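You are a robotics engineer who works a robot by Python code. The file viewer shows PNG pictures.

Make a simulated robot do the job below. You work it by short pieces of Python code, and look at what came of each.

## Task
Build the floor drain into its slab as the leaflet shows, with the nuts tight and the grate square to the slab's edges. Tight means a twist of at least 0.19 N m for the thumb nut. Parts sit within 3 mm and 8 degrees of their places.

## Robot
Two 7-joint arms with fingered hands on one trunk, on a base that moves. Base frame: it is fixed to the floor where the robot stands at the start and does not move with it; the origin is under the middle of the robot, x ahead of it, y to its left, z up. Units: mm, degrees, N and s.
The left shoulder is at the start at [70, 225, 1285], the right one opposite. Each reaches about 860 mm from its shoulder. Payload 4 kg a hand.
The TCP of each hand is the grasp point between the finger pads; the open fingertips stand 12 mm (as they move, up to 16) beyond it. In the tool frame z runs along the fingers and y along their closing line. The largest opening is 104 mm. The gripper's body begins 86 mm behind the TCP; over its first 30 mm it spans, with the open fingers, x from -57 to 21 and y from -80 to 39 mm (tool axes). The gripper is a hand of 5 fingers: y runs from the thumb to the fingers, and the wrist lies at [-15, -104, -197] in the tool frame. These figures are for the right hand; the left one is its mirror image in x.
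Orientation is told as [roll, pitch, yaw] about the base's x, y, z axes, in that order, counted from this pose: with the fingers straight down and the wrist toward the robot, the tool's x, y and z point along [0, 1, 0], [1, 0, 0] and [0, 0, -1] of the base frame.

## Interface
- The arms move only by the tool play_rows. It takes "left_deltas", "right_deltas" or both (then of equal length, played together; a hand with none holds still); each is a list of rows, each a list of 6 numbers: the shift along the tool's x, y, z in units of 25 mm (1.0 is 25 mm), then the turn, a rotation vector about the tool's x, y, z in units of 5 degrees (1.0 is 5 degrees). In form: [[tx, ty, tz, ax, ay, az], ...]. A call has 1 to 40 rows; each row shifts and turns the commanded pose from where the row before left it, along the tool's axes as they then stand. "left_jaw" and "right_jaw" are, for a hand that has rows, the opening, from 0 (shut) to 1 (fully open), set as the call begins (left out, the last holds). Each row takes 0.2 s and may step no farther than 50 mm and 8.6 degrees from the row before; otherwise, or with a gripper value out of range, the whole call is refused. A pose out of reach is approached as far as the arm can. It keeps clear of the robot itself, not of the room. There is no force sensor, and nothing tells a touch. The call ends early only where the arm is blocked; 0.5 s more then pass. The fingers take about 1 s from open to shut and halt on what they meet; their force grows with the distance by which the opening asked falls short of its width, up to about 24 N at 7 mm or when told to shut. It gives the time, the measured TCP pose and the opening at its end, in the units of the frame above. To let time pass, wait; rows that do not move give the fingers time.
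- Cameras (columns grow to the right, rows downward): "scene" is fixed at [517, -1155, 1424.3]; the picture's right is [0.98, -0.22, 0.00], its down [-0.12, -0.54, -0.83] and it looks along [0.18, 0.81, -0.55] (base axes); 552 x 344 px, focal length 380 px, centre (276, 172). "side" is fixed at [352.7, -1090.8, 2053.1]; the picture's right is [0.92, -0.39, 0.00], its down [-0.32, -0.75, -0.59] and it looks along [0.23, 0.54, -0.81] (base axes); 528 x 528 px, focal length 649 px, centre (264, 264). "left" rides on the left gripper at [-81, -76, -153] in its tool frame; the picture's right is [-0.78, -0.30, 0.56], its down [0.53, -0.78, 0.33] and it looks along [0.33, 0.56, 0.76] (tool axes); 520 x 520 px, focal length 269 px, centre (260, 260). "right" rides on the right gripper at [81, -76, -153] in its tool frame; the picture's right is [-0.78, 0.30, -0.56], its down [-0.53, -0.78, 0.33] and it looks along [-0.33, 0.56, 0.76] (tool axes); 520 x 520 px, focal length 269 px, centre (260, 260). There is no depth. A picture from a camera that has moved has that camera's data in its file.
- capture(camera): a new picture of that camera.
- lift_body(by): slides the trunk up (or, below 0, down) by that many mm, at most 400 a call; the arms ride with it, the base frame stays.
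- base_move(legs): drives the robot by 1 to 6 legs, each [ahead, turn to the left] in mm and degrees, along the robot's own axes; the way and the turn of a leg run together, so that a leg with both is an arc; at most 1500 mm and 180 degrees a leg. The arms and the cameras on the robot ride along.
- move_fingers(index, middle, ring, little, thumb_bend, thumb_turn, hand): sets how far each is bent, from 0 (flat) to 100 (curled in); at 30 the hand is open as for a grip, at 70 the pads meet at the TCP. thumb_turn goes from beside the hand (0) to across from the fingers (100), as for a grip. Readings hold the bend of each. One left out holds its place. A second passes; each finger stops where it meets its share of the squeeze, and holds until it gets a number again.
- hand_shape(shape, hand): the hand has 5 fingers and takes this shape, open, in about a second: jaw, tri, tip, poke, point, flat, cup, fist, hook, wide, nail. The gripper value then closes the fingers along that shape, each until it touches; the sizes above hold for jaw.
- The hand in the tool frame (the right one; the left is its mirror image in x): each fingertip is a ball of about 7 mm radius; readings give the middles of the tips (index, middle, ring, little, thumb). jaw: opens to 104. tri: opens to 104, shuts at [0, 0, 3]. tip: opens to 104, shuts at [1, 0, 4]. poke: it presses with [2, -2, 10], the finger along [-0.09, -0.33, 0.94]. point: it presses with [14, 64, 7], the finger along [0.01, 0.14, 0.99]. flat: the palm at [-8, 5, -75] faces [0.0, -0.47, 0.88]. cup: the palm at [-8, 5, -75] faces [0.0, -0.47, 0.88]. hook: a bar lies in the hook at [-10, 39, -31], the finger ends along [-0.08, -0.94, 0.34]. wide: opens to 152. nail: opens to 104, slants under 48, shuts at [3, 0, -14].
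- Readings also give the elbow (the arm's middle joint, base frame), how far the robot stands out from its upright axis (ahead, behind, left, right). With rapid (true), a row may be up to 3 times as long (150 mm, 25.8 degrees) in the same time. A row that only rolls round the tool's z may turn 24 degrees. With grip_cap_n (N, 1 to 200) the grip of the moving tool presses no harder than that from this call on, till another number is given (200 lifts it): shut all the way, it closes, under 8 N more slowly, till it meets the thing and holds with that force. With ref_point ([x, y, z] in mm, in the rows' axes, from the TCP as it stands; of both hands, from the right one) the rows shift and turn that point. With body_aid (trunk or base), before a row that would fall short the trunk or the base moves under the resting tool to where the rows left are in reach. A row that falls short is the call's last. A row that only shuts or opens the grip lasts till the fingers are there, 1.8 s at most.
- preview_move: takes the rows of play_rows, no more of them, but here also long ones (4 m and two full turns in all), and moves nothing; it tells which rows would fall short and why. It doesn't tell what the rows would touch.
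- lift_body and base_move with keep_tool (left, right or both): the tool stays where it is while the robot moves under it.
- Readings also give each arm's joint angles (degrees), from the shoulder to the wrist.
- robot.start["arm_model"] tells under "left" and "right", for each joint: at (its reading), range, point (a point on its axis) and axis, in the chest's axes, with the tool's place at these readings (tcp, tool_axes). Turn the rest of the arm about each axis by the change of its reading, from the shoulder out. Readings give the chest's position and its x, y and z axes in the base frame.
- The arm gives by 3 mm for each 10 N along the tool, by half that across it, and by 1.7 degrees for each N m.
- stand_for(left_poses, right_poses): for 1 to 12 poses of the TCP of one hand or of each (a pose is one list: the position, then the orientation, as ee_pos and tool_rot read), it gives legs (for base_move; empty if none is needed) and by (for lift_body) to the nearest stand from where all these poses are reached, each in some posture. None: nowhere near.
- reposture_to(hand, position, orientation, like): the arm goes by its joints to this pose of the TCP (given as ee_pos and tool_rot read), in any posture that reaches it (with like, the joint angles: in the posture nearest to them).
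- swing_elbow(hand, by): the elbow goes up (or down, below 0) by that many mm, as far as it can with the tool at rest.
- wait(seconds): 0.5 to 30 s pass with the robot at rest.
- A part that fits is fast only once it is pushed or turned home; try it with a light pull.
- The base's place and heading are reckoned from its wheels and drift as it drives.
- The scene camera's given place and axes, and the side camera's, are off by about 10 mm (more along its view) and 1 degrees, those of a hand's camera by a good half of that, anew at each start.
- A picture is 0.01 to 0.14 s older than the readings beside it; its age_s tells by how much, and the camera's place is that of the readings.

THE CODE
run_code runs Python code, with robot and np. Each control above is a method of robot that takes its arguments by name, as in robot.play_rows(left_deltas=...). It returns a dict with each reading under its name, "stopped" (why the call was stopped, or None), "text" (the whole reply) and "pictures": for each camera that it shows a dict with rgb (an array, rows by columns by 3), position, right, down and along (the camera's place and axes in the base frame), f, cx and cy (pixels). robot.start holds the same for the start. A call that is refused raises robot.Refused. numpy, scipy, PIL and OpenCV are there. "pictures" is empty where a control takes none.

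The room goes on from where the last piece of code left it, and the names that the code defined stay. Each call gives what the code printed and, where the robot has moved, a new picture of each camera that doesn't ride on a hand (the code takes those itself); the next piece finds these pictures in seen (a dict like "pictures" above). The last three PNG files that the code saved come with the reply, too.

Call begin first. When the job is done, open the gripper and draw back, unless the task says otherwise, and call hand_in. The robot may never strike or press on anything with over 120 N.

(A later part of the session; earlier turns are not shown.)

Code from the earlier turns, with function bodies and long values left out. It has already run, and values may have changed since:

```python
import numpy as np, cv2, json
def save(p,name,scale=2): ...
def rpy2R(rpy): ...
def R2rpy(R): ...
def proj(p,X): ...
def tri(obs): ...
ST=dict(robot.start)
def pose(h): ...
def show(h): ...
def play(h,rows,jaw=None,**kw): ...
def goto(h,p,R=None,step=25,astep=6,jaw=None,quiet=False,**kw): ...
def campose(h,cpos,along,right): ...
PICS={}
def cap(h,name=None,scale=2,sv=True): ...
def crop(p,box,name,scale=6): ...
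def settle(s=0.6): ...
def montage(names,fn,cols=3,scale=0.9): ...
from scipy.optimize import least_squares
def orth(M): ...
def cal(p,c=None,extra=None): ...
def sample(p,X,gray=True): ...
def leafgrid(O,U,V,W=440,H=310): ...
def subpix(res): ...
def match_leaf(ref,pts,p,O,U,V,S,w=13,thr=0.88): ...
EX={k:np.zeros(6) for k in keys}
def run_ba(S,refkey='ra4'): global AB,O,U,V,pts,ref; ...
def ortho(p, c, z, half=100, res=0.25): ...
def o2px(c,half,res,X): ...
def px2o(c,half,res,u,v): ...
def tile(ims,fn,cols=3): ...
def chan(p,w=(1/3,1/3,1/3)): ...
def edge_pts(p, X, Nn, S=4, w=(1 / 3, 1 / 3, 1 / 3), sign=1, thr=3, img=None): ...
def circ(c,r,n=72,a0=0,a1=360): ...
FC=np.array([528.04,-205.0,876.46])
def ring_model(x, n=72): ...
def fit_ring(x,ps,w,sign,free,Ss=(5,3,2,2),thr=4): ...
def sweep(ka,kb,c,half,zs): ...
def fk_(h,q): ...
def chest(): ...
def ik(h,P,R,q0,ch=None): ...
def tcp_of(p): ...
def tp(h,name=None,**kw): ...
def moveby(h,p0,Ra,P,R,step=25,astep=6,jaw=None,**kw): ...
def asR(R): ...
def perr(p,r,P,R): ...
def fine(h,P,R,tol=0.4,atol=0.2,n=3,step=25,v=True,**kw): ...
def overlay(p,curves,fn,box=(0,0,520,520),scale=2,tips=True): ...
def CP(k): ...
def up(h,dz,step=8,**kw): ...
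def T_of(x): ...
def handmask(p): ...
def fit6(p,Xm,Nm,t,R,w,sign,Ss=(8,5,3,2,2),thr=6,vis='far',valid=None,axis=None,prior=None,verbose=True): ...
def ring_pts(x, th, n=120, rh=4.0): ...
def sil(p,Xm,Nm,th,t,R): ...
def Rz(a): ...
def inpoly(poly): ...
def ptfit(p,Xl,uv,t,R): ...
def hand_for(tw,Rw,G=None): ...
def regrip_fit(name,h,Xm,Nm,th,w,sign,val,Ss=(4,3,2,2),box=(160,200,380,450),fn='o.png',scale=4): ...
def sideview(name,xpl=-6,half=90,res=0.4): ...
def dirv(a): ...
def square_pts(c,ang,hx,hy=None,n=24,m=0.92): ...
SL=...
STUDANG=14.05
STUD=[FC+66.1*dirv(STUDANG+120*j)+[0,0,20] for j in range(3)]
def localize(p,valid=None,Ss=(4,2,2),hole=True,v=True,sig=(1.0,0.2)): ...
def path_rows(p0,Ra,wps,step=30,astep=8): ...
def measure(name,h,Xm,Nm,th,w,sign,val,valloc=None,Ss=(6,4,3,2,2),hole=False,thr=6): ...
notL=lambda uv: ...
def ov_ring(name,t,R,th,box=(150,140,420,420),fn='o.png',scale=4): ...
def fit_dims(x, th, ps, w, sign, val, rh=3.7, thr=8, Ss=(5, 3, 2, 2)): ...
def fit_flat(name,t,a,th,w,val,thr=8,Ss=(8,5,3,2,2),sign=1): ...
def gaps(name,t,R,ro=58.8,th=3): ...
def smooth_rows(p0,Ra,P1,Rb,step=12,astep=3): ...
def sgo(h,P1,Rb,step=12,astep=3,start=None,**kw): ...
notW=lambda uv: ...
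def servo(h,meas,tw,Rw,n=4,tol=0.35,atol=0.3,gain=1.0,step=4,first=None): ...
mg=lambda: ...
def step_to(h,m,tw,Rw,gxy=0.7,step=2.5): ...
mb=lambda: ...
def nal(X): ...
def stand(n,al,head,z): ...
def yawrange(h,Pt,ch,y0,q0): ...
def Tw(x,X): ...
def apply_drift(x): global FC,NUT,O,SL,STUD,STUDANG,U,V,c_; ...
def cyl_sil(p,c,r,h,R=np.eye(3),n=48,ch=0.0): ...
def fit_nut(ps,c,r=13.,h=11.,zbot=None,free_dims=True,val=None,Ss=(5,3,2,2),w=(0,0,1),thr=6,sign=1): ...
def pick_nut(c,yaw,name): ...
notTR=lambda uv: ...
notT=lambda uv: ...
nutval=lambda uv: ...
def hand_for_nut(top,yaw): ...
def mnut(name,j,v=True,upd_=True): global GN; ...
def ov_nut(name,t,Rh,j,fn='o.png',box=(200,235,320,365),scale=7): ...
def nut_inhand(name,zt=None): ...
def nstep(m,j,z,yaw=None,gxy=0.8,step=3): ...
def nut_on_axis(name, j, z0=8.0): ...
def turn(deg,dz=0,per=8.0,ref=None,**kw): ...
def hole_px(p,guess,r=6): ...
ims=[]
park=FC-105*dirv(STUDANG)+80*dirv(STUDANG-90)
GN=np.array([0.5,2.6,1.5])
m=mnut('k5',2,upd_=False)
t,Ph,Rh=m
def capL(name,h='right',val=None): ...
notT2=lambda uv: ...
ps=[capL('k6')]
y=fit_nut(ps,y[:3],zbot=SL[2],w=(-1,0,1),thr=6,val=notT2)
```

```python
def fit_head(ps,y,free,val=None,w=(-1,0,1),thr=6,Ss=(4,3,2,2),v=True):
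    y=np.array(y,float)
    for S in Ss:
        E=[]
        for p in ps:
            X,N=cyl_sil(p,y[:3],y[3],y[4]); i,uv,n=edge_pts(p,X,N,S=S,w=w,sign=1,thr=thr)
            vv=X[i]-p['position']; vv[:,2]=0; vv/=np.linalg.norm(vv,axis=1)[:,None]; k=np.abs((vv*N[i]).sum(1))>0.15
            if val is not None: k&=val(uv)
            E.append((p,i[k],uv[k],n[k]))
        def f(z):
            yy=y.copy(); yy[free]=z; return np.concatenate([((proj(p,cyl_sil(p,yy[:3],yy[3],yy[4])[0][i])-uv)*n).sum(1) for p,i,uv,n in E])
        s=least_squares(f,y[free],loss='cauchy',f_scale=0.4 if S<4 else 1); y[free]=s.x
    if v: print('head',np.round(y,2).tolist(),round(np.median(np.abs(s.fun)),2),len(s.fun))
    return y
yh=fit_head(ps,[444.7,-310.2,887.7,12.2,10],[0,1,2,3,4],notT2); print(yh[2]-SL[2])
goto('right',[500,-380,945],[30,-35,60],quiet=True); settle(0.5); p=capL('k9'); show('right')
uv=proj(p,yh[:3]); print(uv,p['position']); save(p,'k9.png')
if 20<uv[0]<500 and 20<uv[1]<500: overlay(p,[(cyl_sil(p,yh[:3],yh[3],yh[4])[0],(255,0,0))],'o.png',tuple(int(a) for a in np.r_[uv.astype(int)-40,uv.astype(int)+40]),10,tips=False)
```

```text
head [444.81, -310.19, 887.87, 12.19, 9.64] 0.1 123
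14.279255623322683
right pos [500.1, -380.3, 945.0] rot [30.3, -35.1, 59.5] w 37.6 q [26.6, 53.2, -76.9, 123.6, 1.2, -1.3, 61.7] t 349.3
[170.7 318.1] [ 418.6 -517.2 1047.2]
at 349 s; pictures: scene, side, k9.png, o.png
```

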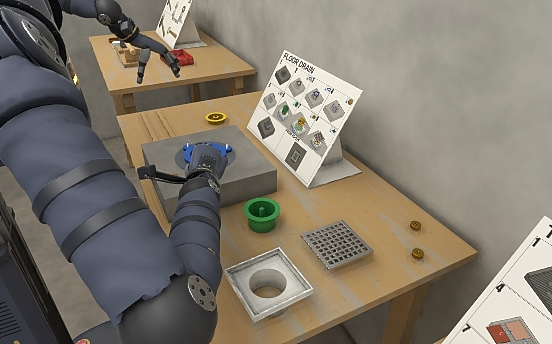

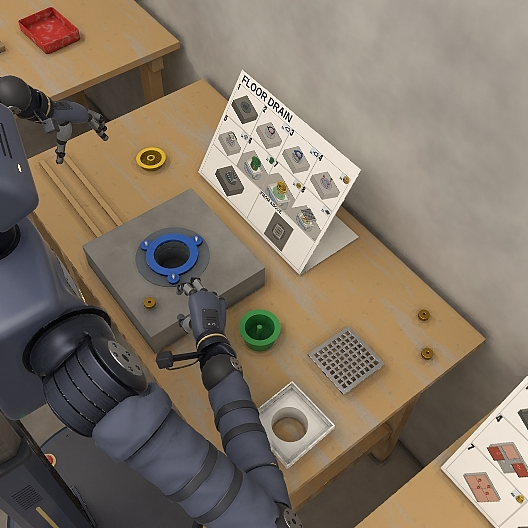

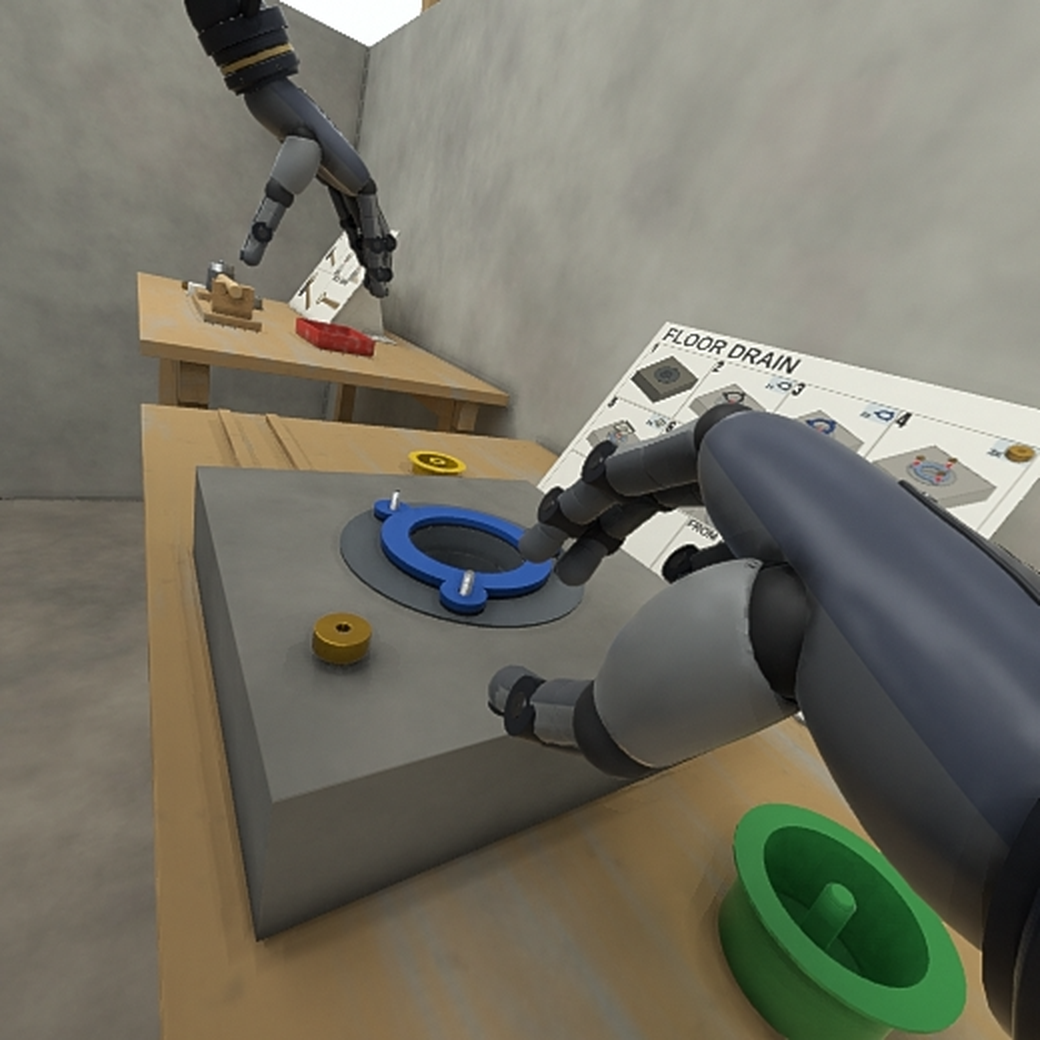

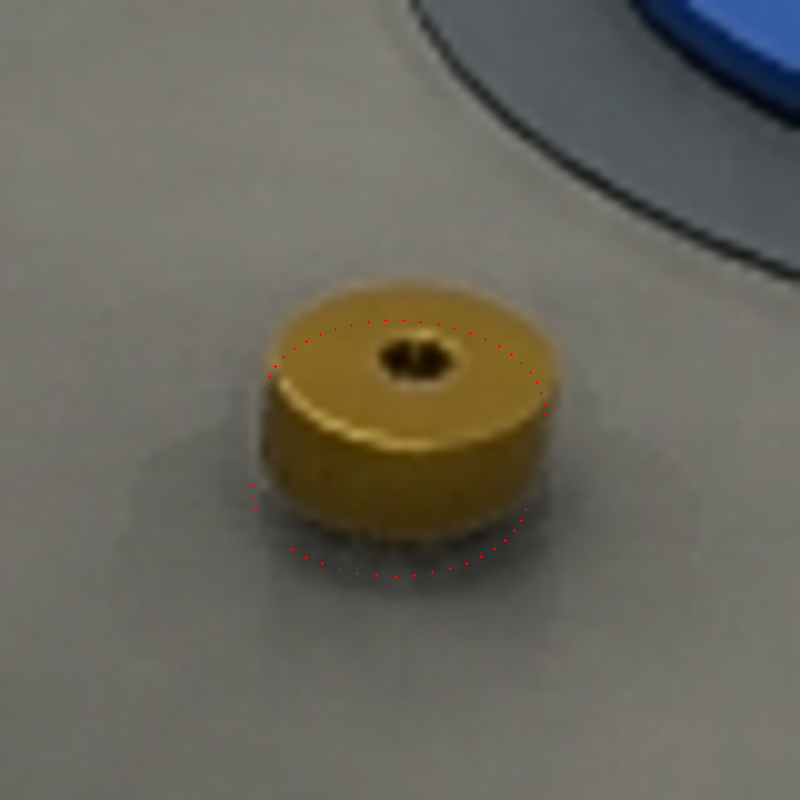

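```python
for k in('k6','k7','k8','k9'):
    print(k,np.round(EX[k],2).tolist()); localize(PICS[k],valid=notT2,hole=False,Ss=(6,4,2,2))
ims=[]
for k in('k6','k7','k8','k9'):
    p=CP(k); ims.append(overlay(p,[(circ(FC,83.94)[0],(0,255,255)),(square_pts(SL[:3],*SL[3:],n=40,m=1)[0],(255,0,0)),(np.array(STUD),(255,255,0))],None,(60,120,400,460),2,tips=False))
tile(ims,'o.png',2)
```

```text
k6 [-0.19, -0.26, -0.05, -0.12, -0.03, -0.07]
 loc [-0.19, -0.26, -0.05, -0.12, -0.03, -0.07] 0.06 [23, 38]
k7 [0.26, -1.38, 0.43, 0.08, 0.02, -0.0]
 loc [0.26, -1.38, 0.43, 0.08, 0.02, -0.0] 0.05 [30, 9]
k8 [0.42, 0.09, 0.86, -0.07, 0.04, -0.04]
 loc [0.42, 0.09, 0.86, -0.07, 0.04, -0.04] 0.08 [49, 22]
k9 [-0.05, -9.41, -0.33, -0.97, 0.13, -0.71]
 loc [-0.05, -9.41, -0.33, -0.97, 0.13, -0.71] 0.15 [39, 24]
at 349 s; pictures: o.png
```

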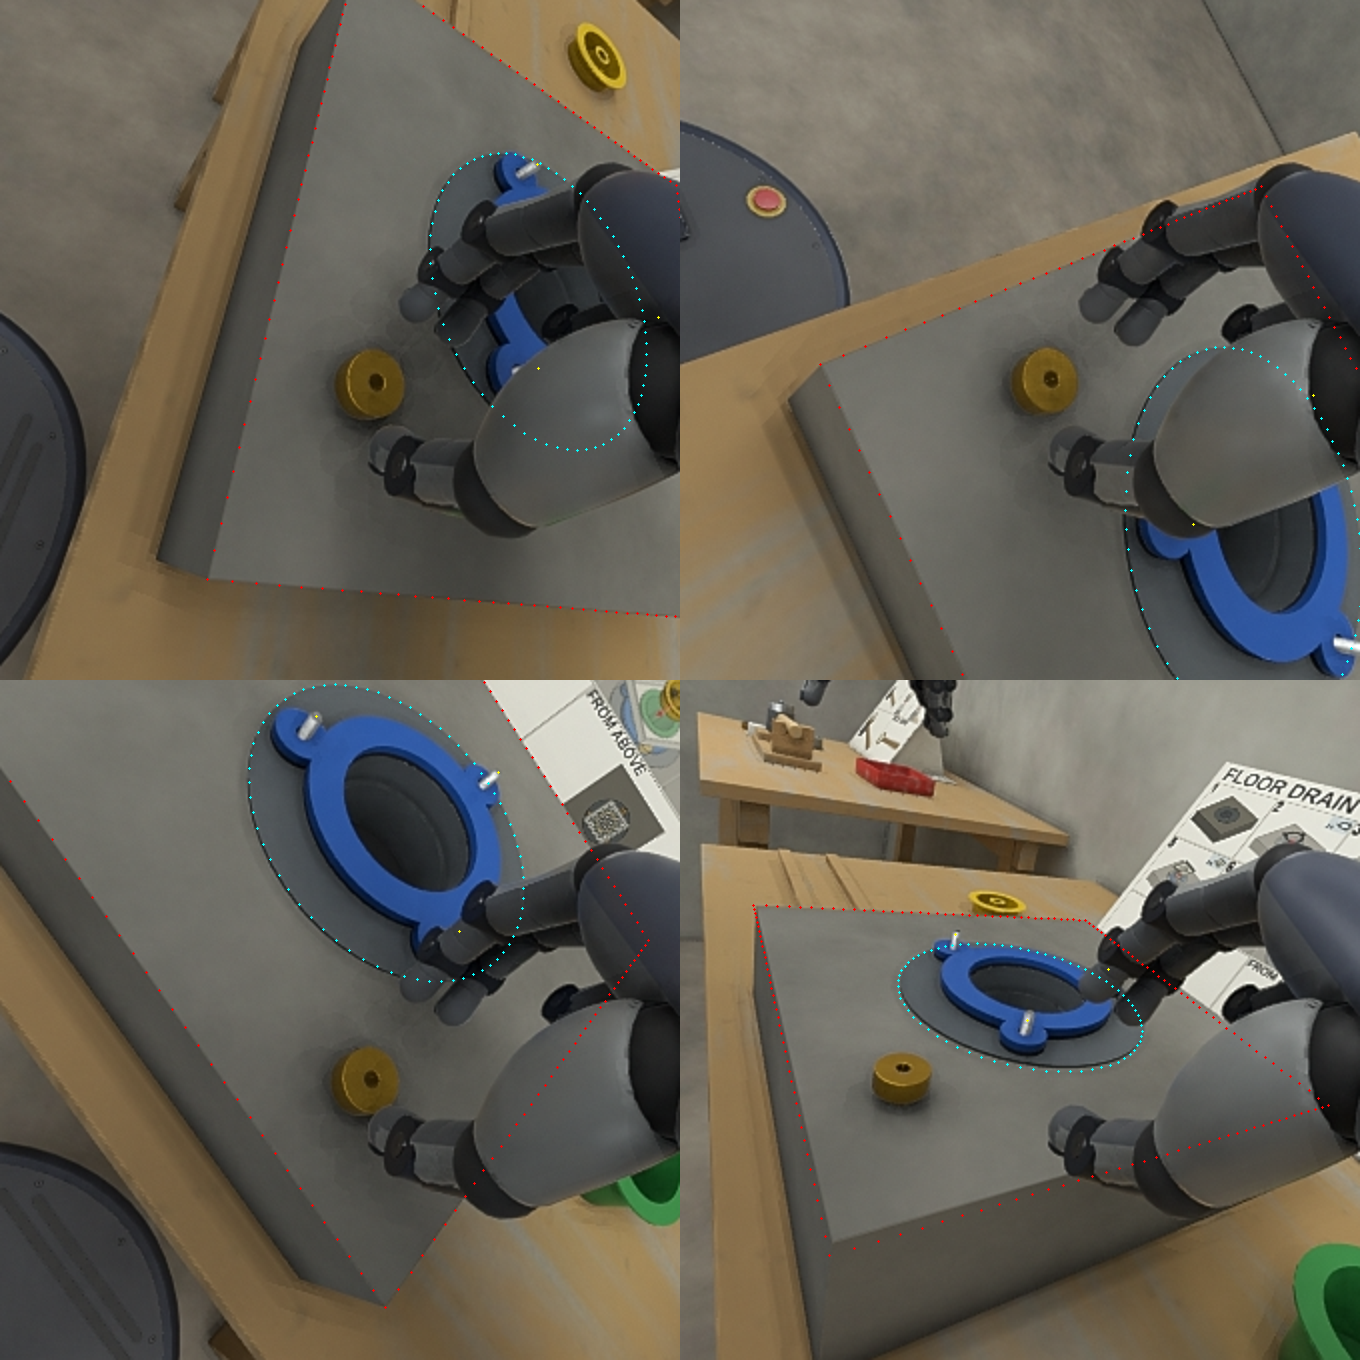

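```python
def rob(r,f): return np.sign(r)*f*np.sqrt(np.log1p((r/f)**2))
def localize(p,valid=None,Ss=(3,2,2),hole=False,v=True,sig=(0.8,0.12)):
    ex=np.zeros(6); im1=chan(p,(1,0,-1)); im2=chan(p)
    for S in Ss:
        q=cal(p,extra=ex); E=[]
        Xs,Ns=square_pts(SL[:3],*SL[3:],n=30)
        feats=[(*circ(FC,83.94,120),im1,1,2,-20,1e9),(Xs,Ns,im1,1,8,0,1e9),(Xs,Ns,im2,-1,4,-1e9,-15)]
        for X,N,im,sg,thr,f0,f1 in feats:
            i,uv,n=edge_pts(q,X,N,S=S,img=im,sign=sg,thr=thr); d=((X[i]-q['position'])*N[i]).sum(1); k=(d>f0)&(d<f1)
            if valid is not None and len(uv): k&=valid(uv)
            E.append((X[i][k],uv[k],n[k]))
        X=np.vstack([e[0] for e in E]);uv=np.vstack([e[1] for e in E]);n=np.vstack([e[2] for e in E])
        f=lambda e: np.concatenate([rob(((proj(cal(p,extra=e),X)-uv)*n).sum(1),0.25 if S<3 else 0.5),0.35*e/np.array([sig[0]]*3+[sig[1]]*3)])
        s=least_squares(f,ex); ex=s.x
    if v: print(' loc',np.round(ex,2).tolist(),round(np.median(np.abs(s.fun[:-6])),2),[len(e[0]) for e in E])
    return ex
for k in('k6','k7','k8','k9'): EX[k]=localize(PICS[k],valid=notT2)
notWR=lambda uv: notW(uv*[-1,1]+[520,0])
for k in('n4','n5','n6'): EX[k]=localize(PICS[k],valid=notWR)
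for k in('n1','n3'): EX[k]=localize(PICS[k],valid=notW)
ps=[CP(k) for k in('k6','k7','k8','k9')]
yh=fit_head(ps,yh,[0,1,2,3,4],notT2); print(yh[2]-SL[2])
print(tri([(p,*hole_px(p,proj(p,yh[:3]))) for p in ps[:3]]))
ims=[]
for s_ in STUD:
    for k in ['n1','n3','n4','n5','n6','k8','k9','k7']:
        im=ortho(CP(k),s_,s_[2],8,0.1); cv2.circle(im,(80,80),22,(255,0,0),1); ims.append(im)
tile(ims,'m.png',8)
```

```text
loc [-0.21, 0.04, 0.09, -0.07, -0.02, -0.05] 0.05 [23, 49, 30]
 loc [-0.32, -1.09, 0.22, 0.13, 0.07, -0.06] 0.1 [30, 11, 15]
 loc [0.49, 0.08, 0.91, -0.06, 0.03, -0.03] 0.05 [49, 28, 29]
 loc [-0.06, -0.2, -0.06, -0.02, -0.04, -0.04] 0.13 [36, 30, 39]
 loc [0.33, -0.35, -0.24, -0.06, 0.04, -0.03] 0.06 [37, 37, 23]
 loc [-0.58, -1.21, 0.31, -0.17, -0.09, -0.02] 0.08 [116, 60, 0]
 loc [-0.25, -0.63, 0.42, -0.12, -0.04, -0.01] 0.08 [113, 67, 0]
 loc [-0.08, -0.42, 0.82, 0.06, -0.03, -0.03] 0.09 [66, 53, 0]
 loc [0.39, -0.67, -0.13, 0.02, -0.07, -0.01] 0.07 [84, 80, 0]
head [445.0, -310.26, 887.45, 12.19, 9.61] 0.18 166
13.857670919647376
(array([ 444.8, -310.3,  887.4]), [0.26, 0.32, 0.08])
at 349 s; pictures: m.png
```

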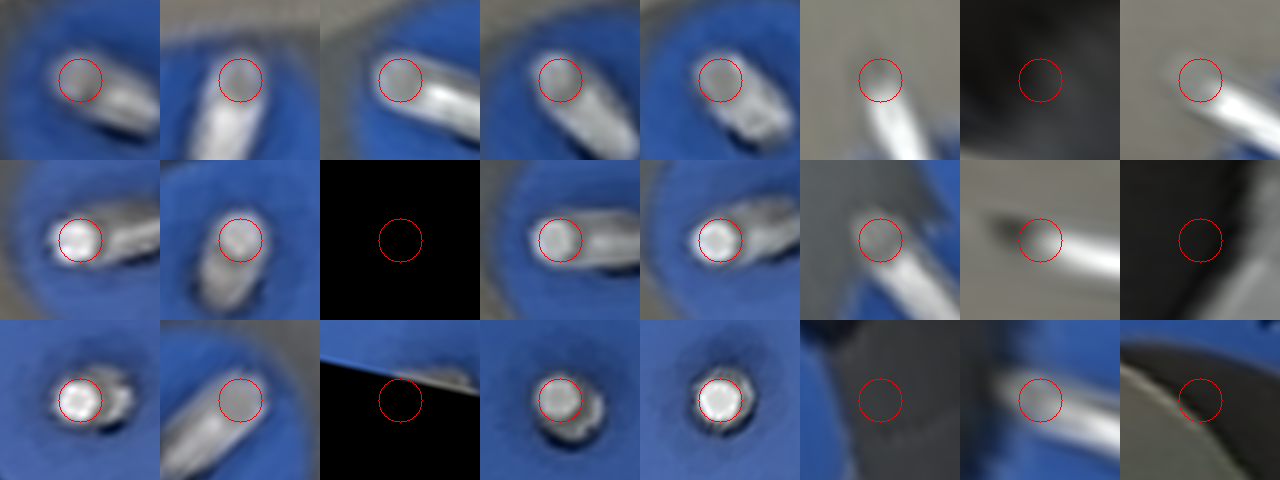

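```python
NR,NH,NT=12.2,9.6,13.9
STUD=[s_+[0,0,0.5] for s_ in STUD]
goto('right',[480,-340,935],[0,0,70],astep=4); settle(0.3)
def grab_nut(c,yaw,name,zb,w,loc):
    global GN
    Rg=rpy2R([0,0,yaw]); off=Rg@np.array([0.5,1.2,0])
    fine('right',np.array([c[0],c[1],zb+12.6+20])-off,Rg,n=1,v=False)
    y=np.array([c[0],c[1],zb+NT,NR,NH]); ims=[]
    for it,st in enumerate((5,2)):
        p=capL(name,val=notT2) if loc else (cap('right',name,sv=False) and CP(name))
        y=fit_head([p],y,[0,1],notT2 if it==0 else nutval,w=w,Ss=(6,4,3,2),v=False); Ph,Rh=hand_of(name)
        if it==1: print('before close, in tool',Rh.T@(y[:3]-Ph))
        if it==0 or np.linalg.norm(Rh.T@(y[:3]-Ph)-[0.5,1.2,-1.3])>1.5:
            moveby('right',Ph,Rh,np.array([y[0],y[1],zb+12.6])-off,Rg,step=st); settle(0.5)
    play('right',[[0]*6]*8,jaw=0.0,grip_cap_n=5); settle(0.6)
    p=capL(name,val=notT2) if loc else (cap('right',name,sv=False) and CP(name))
    y=fit_head([p],y,[0,1],nutval,w=w if loc else (0,-0.5,1),thr=6 if loc else 4,Ss=(5,3,2,2)); Ph,Rh=hand_of(name); GN=Rh.T@(y[:3]-Ph)
    h0=hole_px(p,proj(p,y[:3])); ims.append(overlay(p,[(cyl_sil(p,y[:3],NR,NH)[0],(255,0,0))],None,(225,265,305,345),6))
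    up('right',16,4); settle(0.5); p=cap('right',name+'u',sv=False); h1=hole_px(p,h0); ims.append(overlay(CP(name+'u'),[],None,(225,265,305,345),6))
    print('GN',GN,'hole px',np.round(h0,2).tolist(),np.round(h1,2).tolist(),ST['right_fingertips'][0],ST['right_fingertips'][1],ST['right_fingertips'][4])
    return ims
def hand_of(name):
    p0=cal(PICS[name]); p=CP(name); P_,R_=tcp_of(PICS[name])
    D=np.stack([p['right'],p['down'],p['along']],1)@np.stack([p0['right'],p0['down'],p0['along']],1).T
    return p['position']+D@(P_-p0['position']),D@R_
ims=grab_nut(yh[:3],90,'k10',SL[2],(-1,0,1),True)
sgo('right',*hand_for_nut(np.array([yh[0],yh[1],STUD[2][2]+32]),100),step=12,astep=6)
sgo('right',*hand_for_nut(STUD[2]+[0,0,26],140),step=15,astep=6); settle(0.6)
m=mnut('k11',2); print(hole_px(PICS['k11'],(270,304))); ims.append(ov_nut('k11',m[0],m[2],2,None,(225,265,305,345),6)); tile(ims,'o.png',3); show('right')
```

```text
right pos [479.3, -338.9, 935.0] rot [0.1, -0.1, 69.9] w 37.6 q [61.1, 24.1, -99.2, 129.7, 26.3, -68.6, 56.2] t 352.1
Traceback (most recent call last):
  File "code69", line 4, in <module>
    goto('right',[480,-340,935],[0,0,70],astep=4); settle(0.3)
                                                   ~~~~~~^^^^^
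  File "code7", line 3, in settle
    def settle(s=0.6): return upd(robot.wait(seconds=s))
                                  ~~~~~~~~~~^^^^^^^^^^^
Refused: 0.3 is not a number from 0.5 to 30
at 352 s; pictures: scene, side
```

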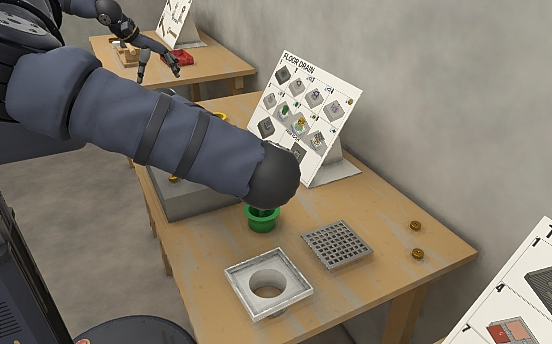

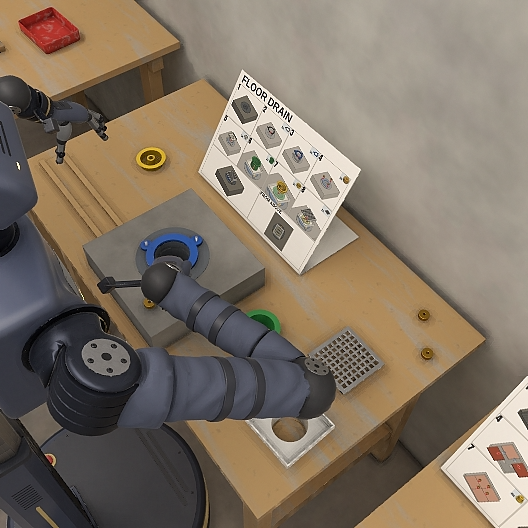

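```python
def hand_of(name):
    p0=cal(PICS[name]); p=CP(name); P_,R_=tcp_of(PICS[name])
    D=np.stack([p['right'],p['down'],p['along']],1)@np.stack([p0['right'],p0['down'],p0['along']],1).T
    return p['position']+D@(P_-p0['position']),D@R_
def shot(name,loc):
    if loc: return capL(name,val=notT2)
    cap('right',name,sv=False); EX[name]=np.zeros(6); return CP(name)
def grab_nut(c,yaw,name,zb,w,loc):
    global GN
    Rg=rpy2R([0,0,yaw]); off=Rg@np.array([0.5,1.2,0])
    fine('right',np.array([c[0],c[1],zb+12.6+20])-off,Rg,n=1,v=False)
    y=np.array([c[0],c[1],zb+NT,NR,NH]); ims=[]
    for it,st in enumerate((5,2)):
        p=shot(name,loc)
        y=fit_head([p],y,[0,1],None,w=w,Ss=(7,4,3,2),v=False); Ph,Rh=hand_of(name)
        print('in tool',Rh.T@(y[:3]-Ph))
        if it==0 or np.linalg.norm(Rh.T@(y[:3]-Ph)-[0.5,1.2,-1.3])>1.5:
            moveby('right',Ph,Rh,np.array([y[0],y[1],zb+12.6])-off,Rg,step=st); settle(0.5)
    play('right',[[0]*6]*8,jaw=0.0,grip_cap_n=5); settle(0.6)
    p=shot(name,loc)
    y=fit_head([p],y,[0,1],nutval,w=w if loc else (0,-0.5,1),thr=6 if loc else 4,Ss=(5,3,2,2)); Ph,Rh=hand_of(name); GN=Rh.T@(y[:3]-Ph)
    h0=hole_px(p,proj(p,y[:3])); ims.append(overlay(p,[(cyl_sil(p,y[:3],NR,NH)[0],(255,0,0))],None,(225,265,305,345),5.5))
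    up('right',16,4); settle(0.5); p=cap('right',name+'u',sv=False); h1=hole_px(p,h0); ims.append(overlay(CP(name+'u'),[],None,(225,265,305,345),5.5))
    print('GN',GN,'hole px',np.round(h0,2).tolist(),np.round(h1,2).tolist(),ST['right_fingertips'][0],ST['right_fingertips'][1],ST['right_fingertips'][4])
    return ims
ims=grab_nut(yh[:3],90,'k10',SL[2],(-1,0,1),True)
sgo('right',*hand_for_nut(np.array([yh[0],yh[1],STUD[2][2]+32]),100),step=12,astep=6)
sgo('right',*hand_for_nut(STUD[2]+[0,0,26],140),step=15,astep=6); settle(0.6)
m=mnut('k11',2); print(np.round(hole_px(PICS['k11'],(270,304)),2).tolist()); ims.append(ov_nut('k11',m[0],m[2],2,None,(225,265,305,345),5.5)); tile(ims,'o.png',3); show('right')
```

```text
in tool [ 0.9  2.2 18.3]
in tool [ 0.8  1.4 -1.6]
head [445.33, -312.2, 887.5, 12.2, 9.6] 0.12 36
GN [ 0.7 -0.4 -1.7] hole px [271.43, 307.51] [271.39, 307.5] [8.8, 15.2, 4.8] [-9.1, 13.9, 4.6] [-0.2, -17.3, 2.6]
top-stud [0.38, 0.4, 23.65] rpy [ -0.1   0.3 140.1] shift [0.19, -0.19] 0.15 39 t 364.5
[271.11, 307.51]
right pos [512.0, -265.6, 918.5] rot [0.0, 0.3, 140.0] w 16.1 q [76.9, 7.5, -104.9, 89.6, 107.9, -48.8, -56.7] t 364.5
at 365 s; pictures: scene, side, o.png
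```

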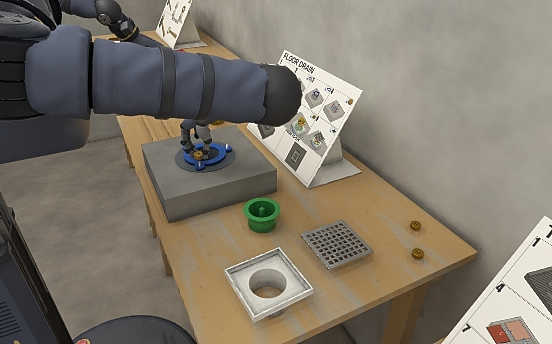

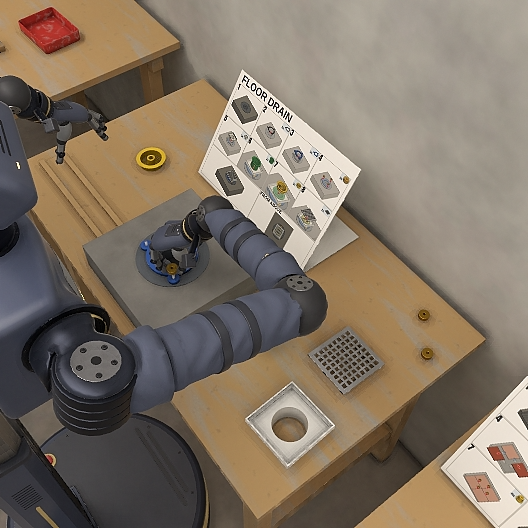

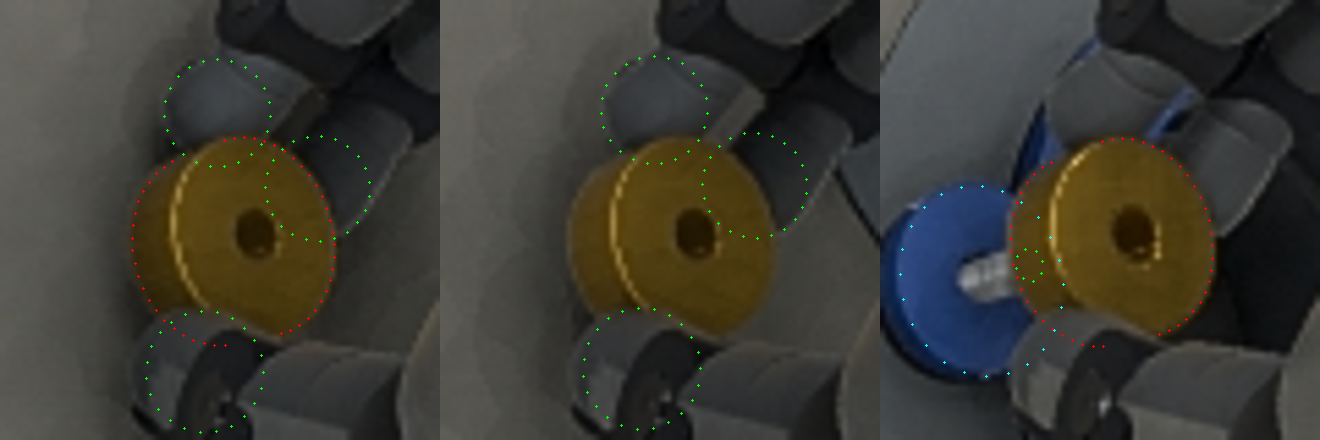

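```python
def seat_nut(j,m,name,zs=(14,12,10,8)):
    nstep(m,j,16.5,step=4); m=mnut(name,j,upd_=False)
    for i in range(3):
        if np.linalg.norm((m[0]-STUD[j])[:2])>0.45: nstep(m,j,16.5,gxy=0.7); m=mnut(name,j,upd_=False)
    h0=hole_px(PICS[name],(271,307)); ims=[ov_nut(name,m[0],m[2],j,None,(225,265,305,345),4)]
    for z in zs:
        nstep(m,j,z,gxy=0.3,step=2); m=mnut(name,j,upd_=False); dh=hole_px(PICS[name],h0)-h0
        print('   hole shift',np.round(dh,2).tolist(),'on-axis',nut_on_axis(name,j,z)); ims.append(ov_nut(name,m[0],m[2],j,None,(225,265,305,345),4))
        if np.linalg.norm(dh)>0.7 or (m[0]-STUD[j])[2]-z>1.3: break
    return m,ims,h0
m,ims,h0=seat_nut(2,m,'k12'); tile(ims,'o.png',4)
```

```text
top-stud [0.75, 0.05, 16.61] rpy [  0.2  -0.2 140.1] shift [0.04, -0.0] 0.16 39 t 365.7
top-stud [-0.6, -0.13, 16.39] rpy [  0.3  -0.2 140.1] shift [-0.19, 0.34] 0.17 39 t 366.7
top-stud [-0.58, -0.55, 16.87] rpy [ -0.1   0.3 140.1] shift [0.24, 0.17] 0.15 39 t 367.6
top-stud [-0.24, -0.03, 16.34] rpy [ -0.    0.3 140. ] shift [0.24, 0.16] 0.13 39 t 368.4
top-stud [-0.59, -0.42, 13.66] rpy [ -0.1  -0.1 140.1] shift [0.31, 0.14] 0.2 39 t 369.7
   hole shift [-0.01, 0.06] on-axis (13.28, [-0.62, -0.03], 0.21)
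top-stud [-0.57, -0.22, 12.55] rpy [ -0.2  -0.1 140.1] shift [0.33, 0.1] 0.19 39 t 370.6
   hole shift [-0.09, 0.04] on-axis (12.39, [-0.58, -0.03], 0.21)
top-stud [-0.32, 0.07, 9.87] rpy [ -0.1  -0.1 140.1] shift [0.41, 0.1] 0.16 39 t 371.8
   hole shift [-0.19, 0.02] on-axis (10.01, [-0.3, -0.01], 0.13)
top-stud [-0.57, -0.61, 7.46] rpy [ -0.2  -0.1 140.1] shift [0.39, 0.13] 0.16 39 t 372.8
   hole shift [-0.24, 0.11] on-axis (6.87, [-0.6, -0.03], 0.19)
at 373 s; pictures: scene, side, o.png
```

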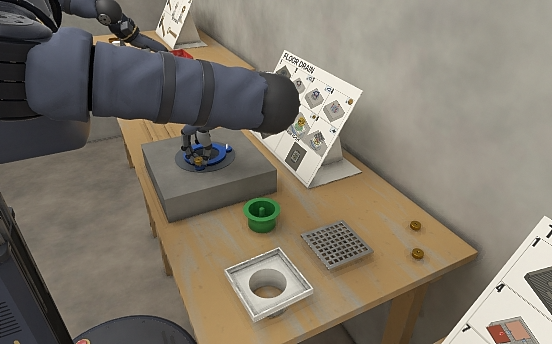

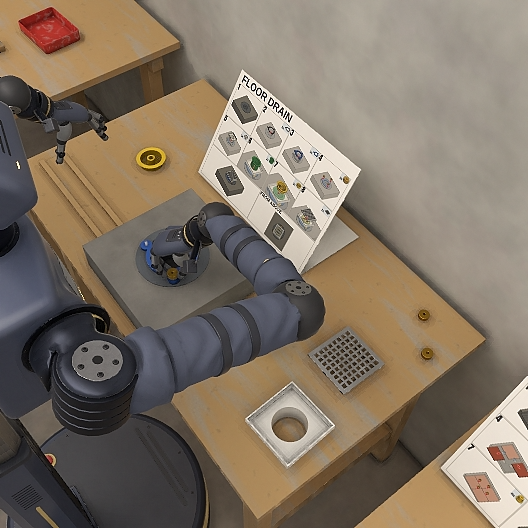

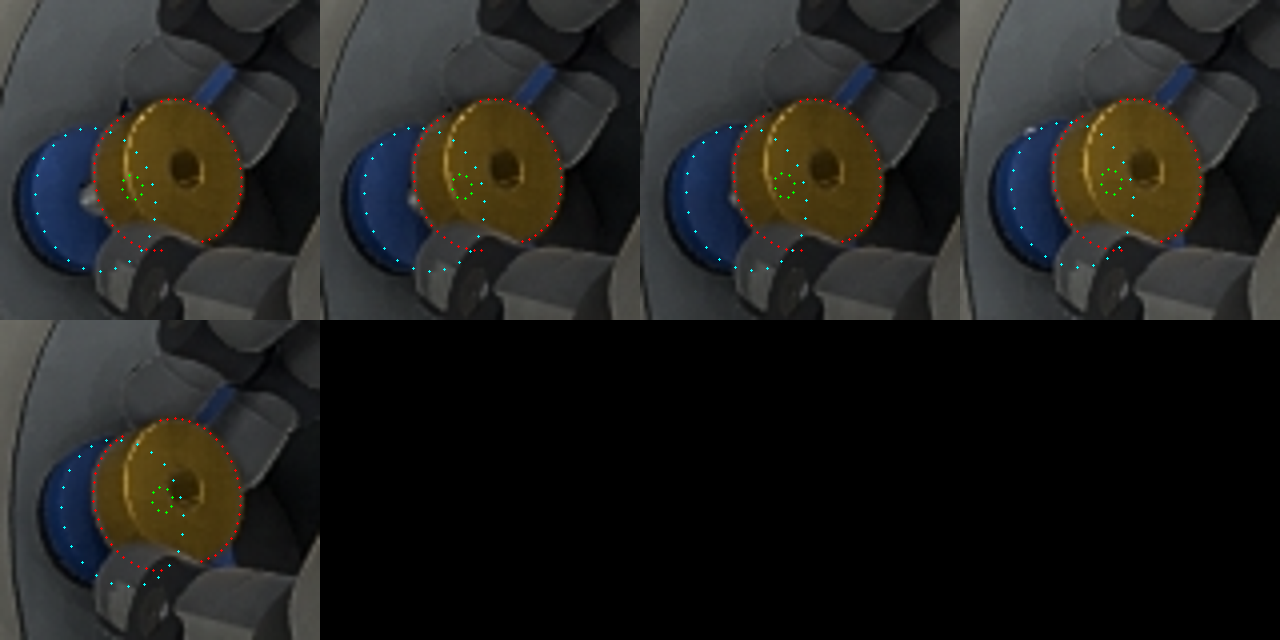

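```python
ims=[]
for z in(6,4.5,3):
    nstep(m,2,z,gxy=0.2,step=2); m=mnut('k12',2,upd_=False); dh=hole_px(PICS['k12'],h0)-h0
    print('   hole shift',np.round(dh,2).tolist(),'on-axis',nut_on_axis('k12',2,z)); ims.append(ov_nut('k12',m[0],m[2],2,None,(225,265,305,345),5))
    if np.linalg.norm(dh)>0.8 or (m[0]-STUD[2])[2]-z>1.3: break
tile(ims,'o.png',3)
```

```text
top-stud [0.25, -0.13, 6.45] rpy [ -0.1  -0.1 140.1] shift [0.58, 0.15] 0.12 39 t 374.0
   hole shift [-0.4, -0.07] on-axis (6.34, [0.23, 0.01], 0.13)
top-stud [-0.04, -0.19, 4.79] rpy [  0.4   0.2 140.1] shift [0.55, 0.38] 0.17 40 t 374.9
   hole shift [-0.38, -0.56] on-axis (4.57, [-0.07, -0.0], 0.14)
top-stud [-0.05, 0.31, 4.05] rpy [ -0.2  -0.1 140.1] shift [0.3, 0.63] 0.24 40 t 375.8
   hole shift [0.56, -0.53] on-axis (4.54, [-0.01, -0.0], 0.16)
at 376 s; pictures: scene, side, o.png
```

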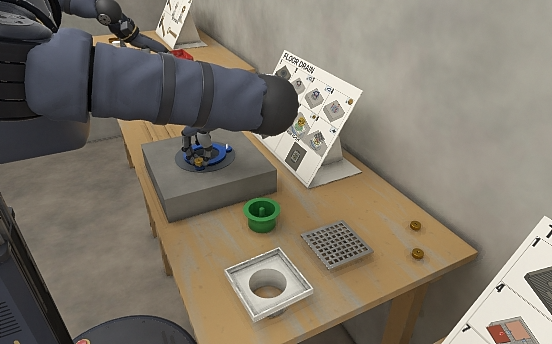

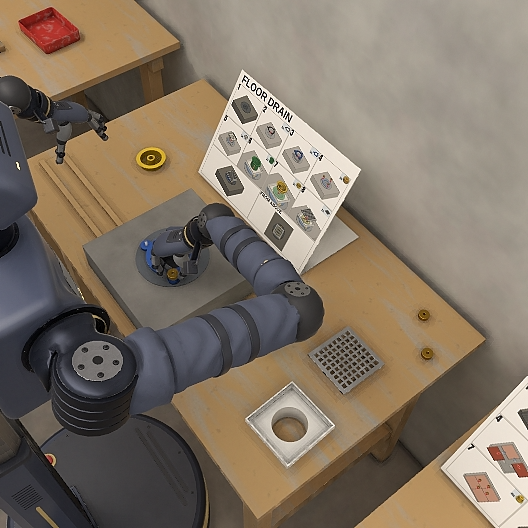

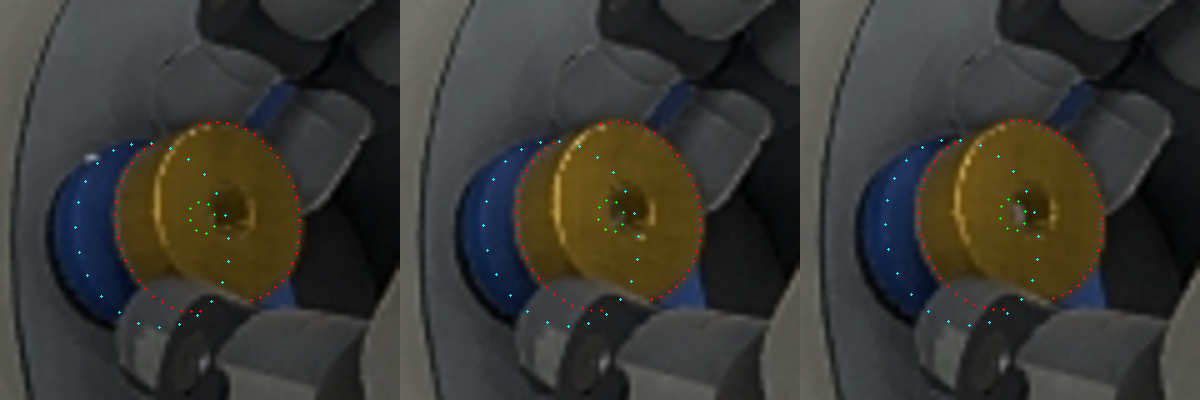

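```python
def axis_ref(m,j): 
    r=m[2].T@(STUD[j]-m[1]); return [float(r[0]),float(r[1]),0.0]
def report(name,j,z0):
    m=mnut(name,j,v=False,upd_=False); a=nut_on_axis(name,j,z0)
    print('nut top',a,'stud in tool',np.round(m[2].T@(STUD[j]-m[1]),1).tolist(),'rpy',R2rpy(m[2]),'w',ST['right_grip_width'],'t',ST['time_s']); return m,a[0]
ims=[]
for i in range(3):
    turn(40,0.1,per=6,ref=axis_ref(m,2)); settle(0.5); m,z=report('k13',2,4.5); ims.append(ov_nut('k13',m[0],m[2],2,None,(225,265,305,345),5))
tile(ims,'o.png',3); show('right')
```

```text
nut top (5.14, [0.14, -0.1], 0.22) stud in tool [1.5, -0.4, 2.4] rpy [  0.1  -0.3 100.3] w 15.3 t 378.0
nut top (5.08, [-0.03, 0.11], 0.11) stud in tool [2.2, -0.4, 2.0] rpy [-0.2 -0.2 60.1] w 17.8 t 380.2
nut top (4.86, [0.05, 0.1], 0.1) stud in tool [2.4, -0.5, 1.3] rpy [-0.   0.2 20. ] w 17.1 t 382.4
right pos [513.2, -269.2, 898.8] rot [0.0, 0.2, 20.0] w 17.1 q [49.1, 1.6, -94.1, 107.2, 12.3, -100.4, 92.0] t 382.4
at 382 s; pictures: scene, side, o.png
```

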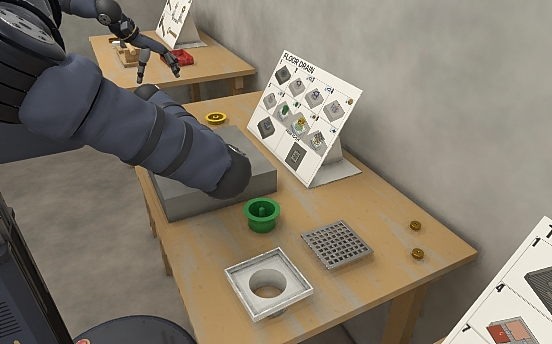

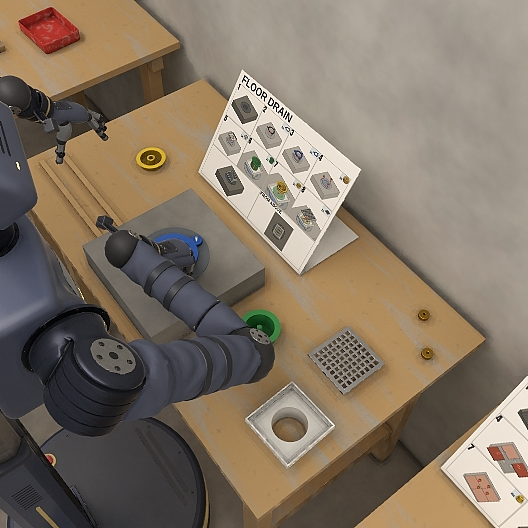

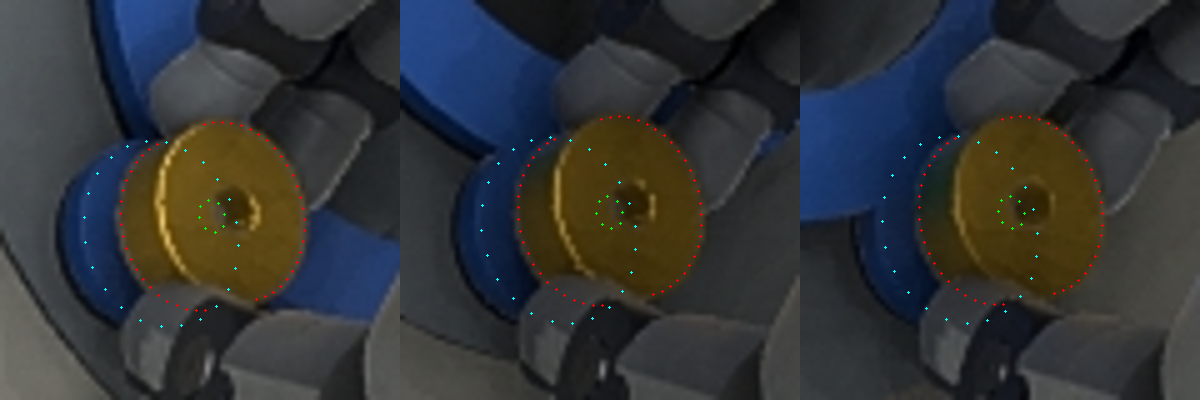

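```python
LOG={0:[],1:[],2:[]}
def stroke(j,m,z,y0=140,deg=120,capn=8,name='k14',dzt=0.4,per=8):
    play('right',[[0]*6]*2,jaw=0.36)
    Rg=rpy2R([0,0,y0]); tgt=lambda z: STUD[j]+[0,0,z-1.5]-Rg@np.array([0.8,-0.2,0])
    moveby('right',m[1],m[2],tgt(z),Rg,step=10,astep=8.4); settle(0.5)
    capL(name,val=notT2); Ph,Rh=hand_of(name); a=nut_on_axis(name,j,z); z=a[0]
    e=tgt(z)-Ph
    if np.linalg.norm(e)>1.2:
        moveby('right',Ph,Rh,Ph+0.8*e,Rg,step=3); settle(0.5); capL(name,val=notT2); Ph,Rh=hand_of(name); a=nut_on_axis(name,j,z); z=a[0]
    r=Rh.T@(STUD[j]+[0,0,z]-Ph); LOG[j].append(z)
    play('right',[[0]*6]*(7 if capn<8 else 4),jaw=0.0,grip_cap_n=capn)
    w0=ST['right_grip_width']
    turn(deg,dzt,per=per,ref=[float(r[0]),float(r[1]),0.0]); settle(0.5)
    capL(name+'e',val=notT2); Ph,Rh=hand_of(name+'e'); b=nut_on_axis(name+'e',j,z)
    tp_=ST['right_fingertips']
    print('start',a,'in tool',r,'| end',b,Rh.T@(STUD[j]+[0,0,b[0]]-Ph),'yaw',round(R2rpy(Rh)[2],1),'w',w0,ST['right_grip_width'],'tips',tp_[0][:2],tp_[1][:2],tp_[4][:2],'t',ST['time_s'])
    return (None,Ph,Rh),z
def ovs(name,j,z,scale=4): 
    p=CP(name); return overlay(p,[(cyl_sil(p,STUD[j]+[0,0,z],NR,NH)[0],(255,0,0))],None,(225,265,305,345),scale,tips=False)
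z=4.5; ims=[]
for i in range(3):
    m,z=stroke(2,m,z); ims+=[ovs('k14',2,z),ovs('k14e',2,z)]
tile(ims,'o.png',4)
```

```text
start (4.23, [-0.01, -0.0], 0.18) in tool [ 0.6 -0.1 -1.2] | end (4.53, [0.01, 0.02], 0.13) [ 0.6 -0.9 -1.4] yaw 20.0 w 18.1 16.7 tips [9.2, 13.8] [-8.8, 14.1] [-0.2, -17.9] t 395.1
start (3.93, [-0.05, -0.0], 0.19) in tool [ 0.4  0.1 -1.4] | end (4.14, [0.03, 0.07], 0.09) [ 0.4 -0.3 -1.3] yaw 19.8 w 18.4 17.0 tips [8.9, 15.1] [-9.3, 14.3] [0.3, -17.7] t 406.8
start (3.73, [0.05, 0.0], 0.16) in tool [ 0.3 -0.  -1.1] | end (3.84, [-0.03, -0.05], 0.13) [ 0.2 -1.1 -1. ] yaw 20.0 w 17.3 16.4 tips [9.3, 13.6] [-9.6, 14.1] [0.0, -19.2] t 419.3
at 419 s; pictures: scene, side, o.png
```

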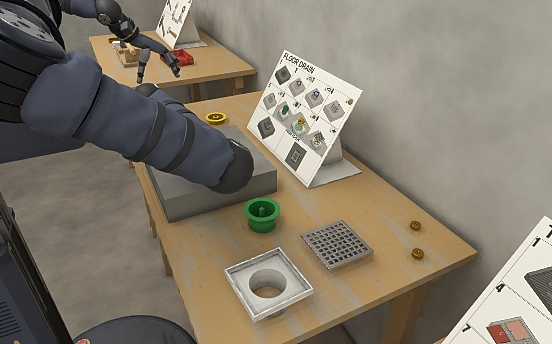

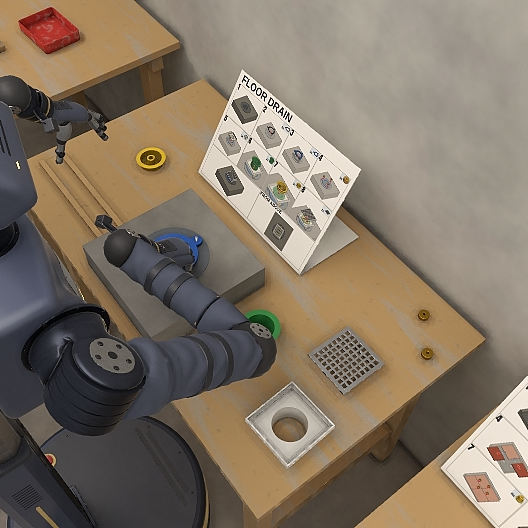

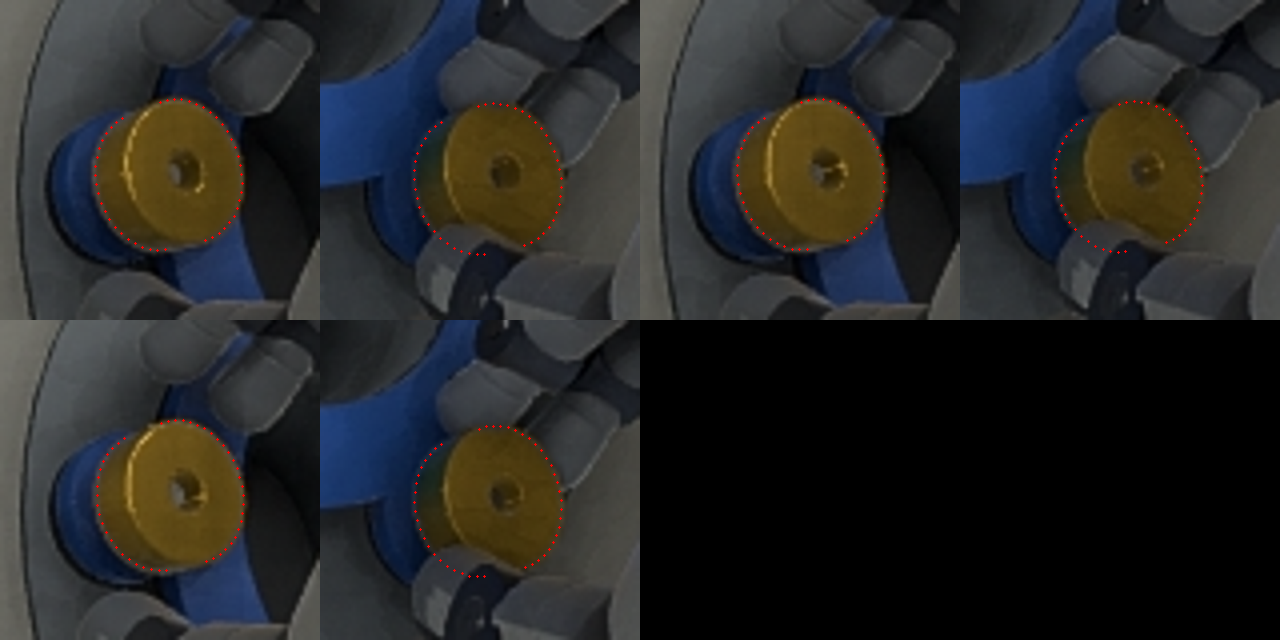

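```python
ims=[]
for i in range(6):
    m,z=stroke(2,m,z); ims+=[ovs('k14',2,z),ovs('k14e',2,z)]
tile(ims,'o.png',4)
```

```text
start (3.39, [-0.04, -0.0], 0.17) in tool [ 0.6  0.2 -1.1] | end (3.37, [-0.0, -0.01], 0.14) [ 0.3 -0.3 -1.7] yaw 20.1 w 16.6 16.2 tips [8.7, 13.7] [-8.6, 14.6] [-0.6, -16.6] t 431.6
start (2.96, [0.02, 0.0], 0.16) in tool [ 0.2 -0.9 -1.7] | end (3.01, [-0.02, -0.03], 0.1) [ 0.9 -1.7 -1.2] yaw 19.8 w 17.2 16.6 tips [7.4, 13.7] [-9.3, 13.8] [-1.0, -19.1] t 443.9
start (2.58, [-0.0, -0.0], 0.19) in tool [ 0.3 -0.5 -1.2] | end (2.87, [0.04, 0.07], 0.1) [ 0.2 -1.1 -2. ] yaw 19.9 w 17.4 16.9 tips [8.9, 13.7] [-8.7, 13.3] [-0.4, -18.2] t 456.7
start (2.43, [0.04, 0.0], 0.22) in tool [ 1.  -0.3 -1.9] | end (2.49, [0.03, 0.05], 0.07) [ 1.3 -1.1 -1.7] yaw 20.1 w 14.7 15.4 tips [8.9, 13.8] [-9.3, 13.9] [0.2, -18.2] t 467.9
start (2.11, [0.02, 0.0], 0.16) in tool [ 0.7 -0.6 -2.1] | end (2.33, [0.01, 0.01], 0.11) [ 0.5 -1.  -2. ] yaw 20.3 w 18.2 17.6 tips [8.9, 13.6] [-10.2, 14.3] [0.2, -17.6] t 479.8
start (1.65, [-0.16, -0.01], 0.22) in tool [-0.1 -0.2 -2. ] | end (1.92, [0.04, 0.07], 0.08) [ 0.5 -0.6 -1.9] yaw 19.6 w 16.9 17.3 tips [9.2, 15.8] [-9.8, 12.6] [-0.4, -18.1] t 491.3
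at 491 s; pictures: scene, side, o.png
```

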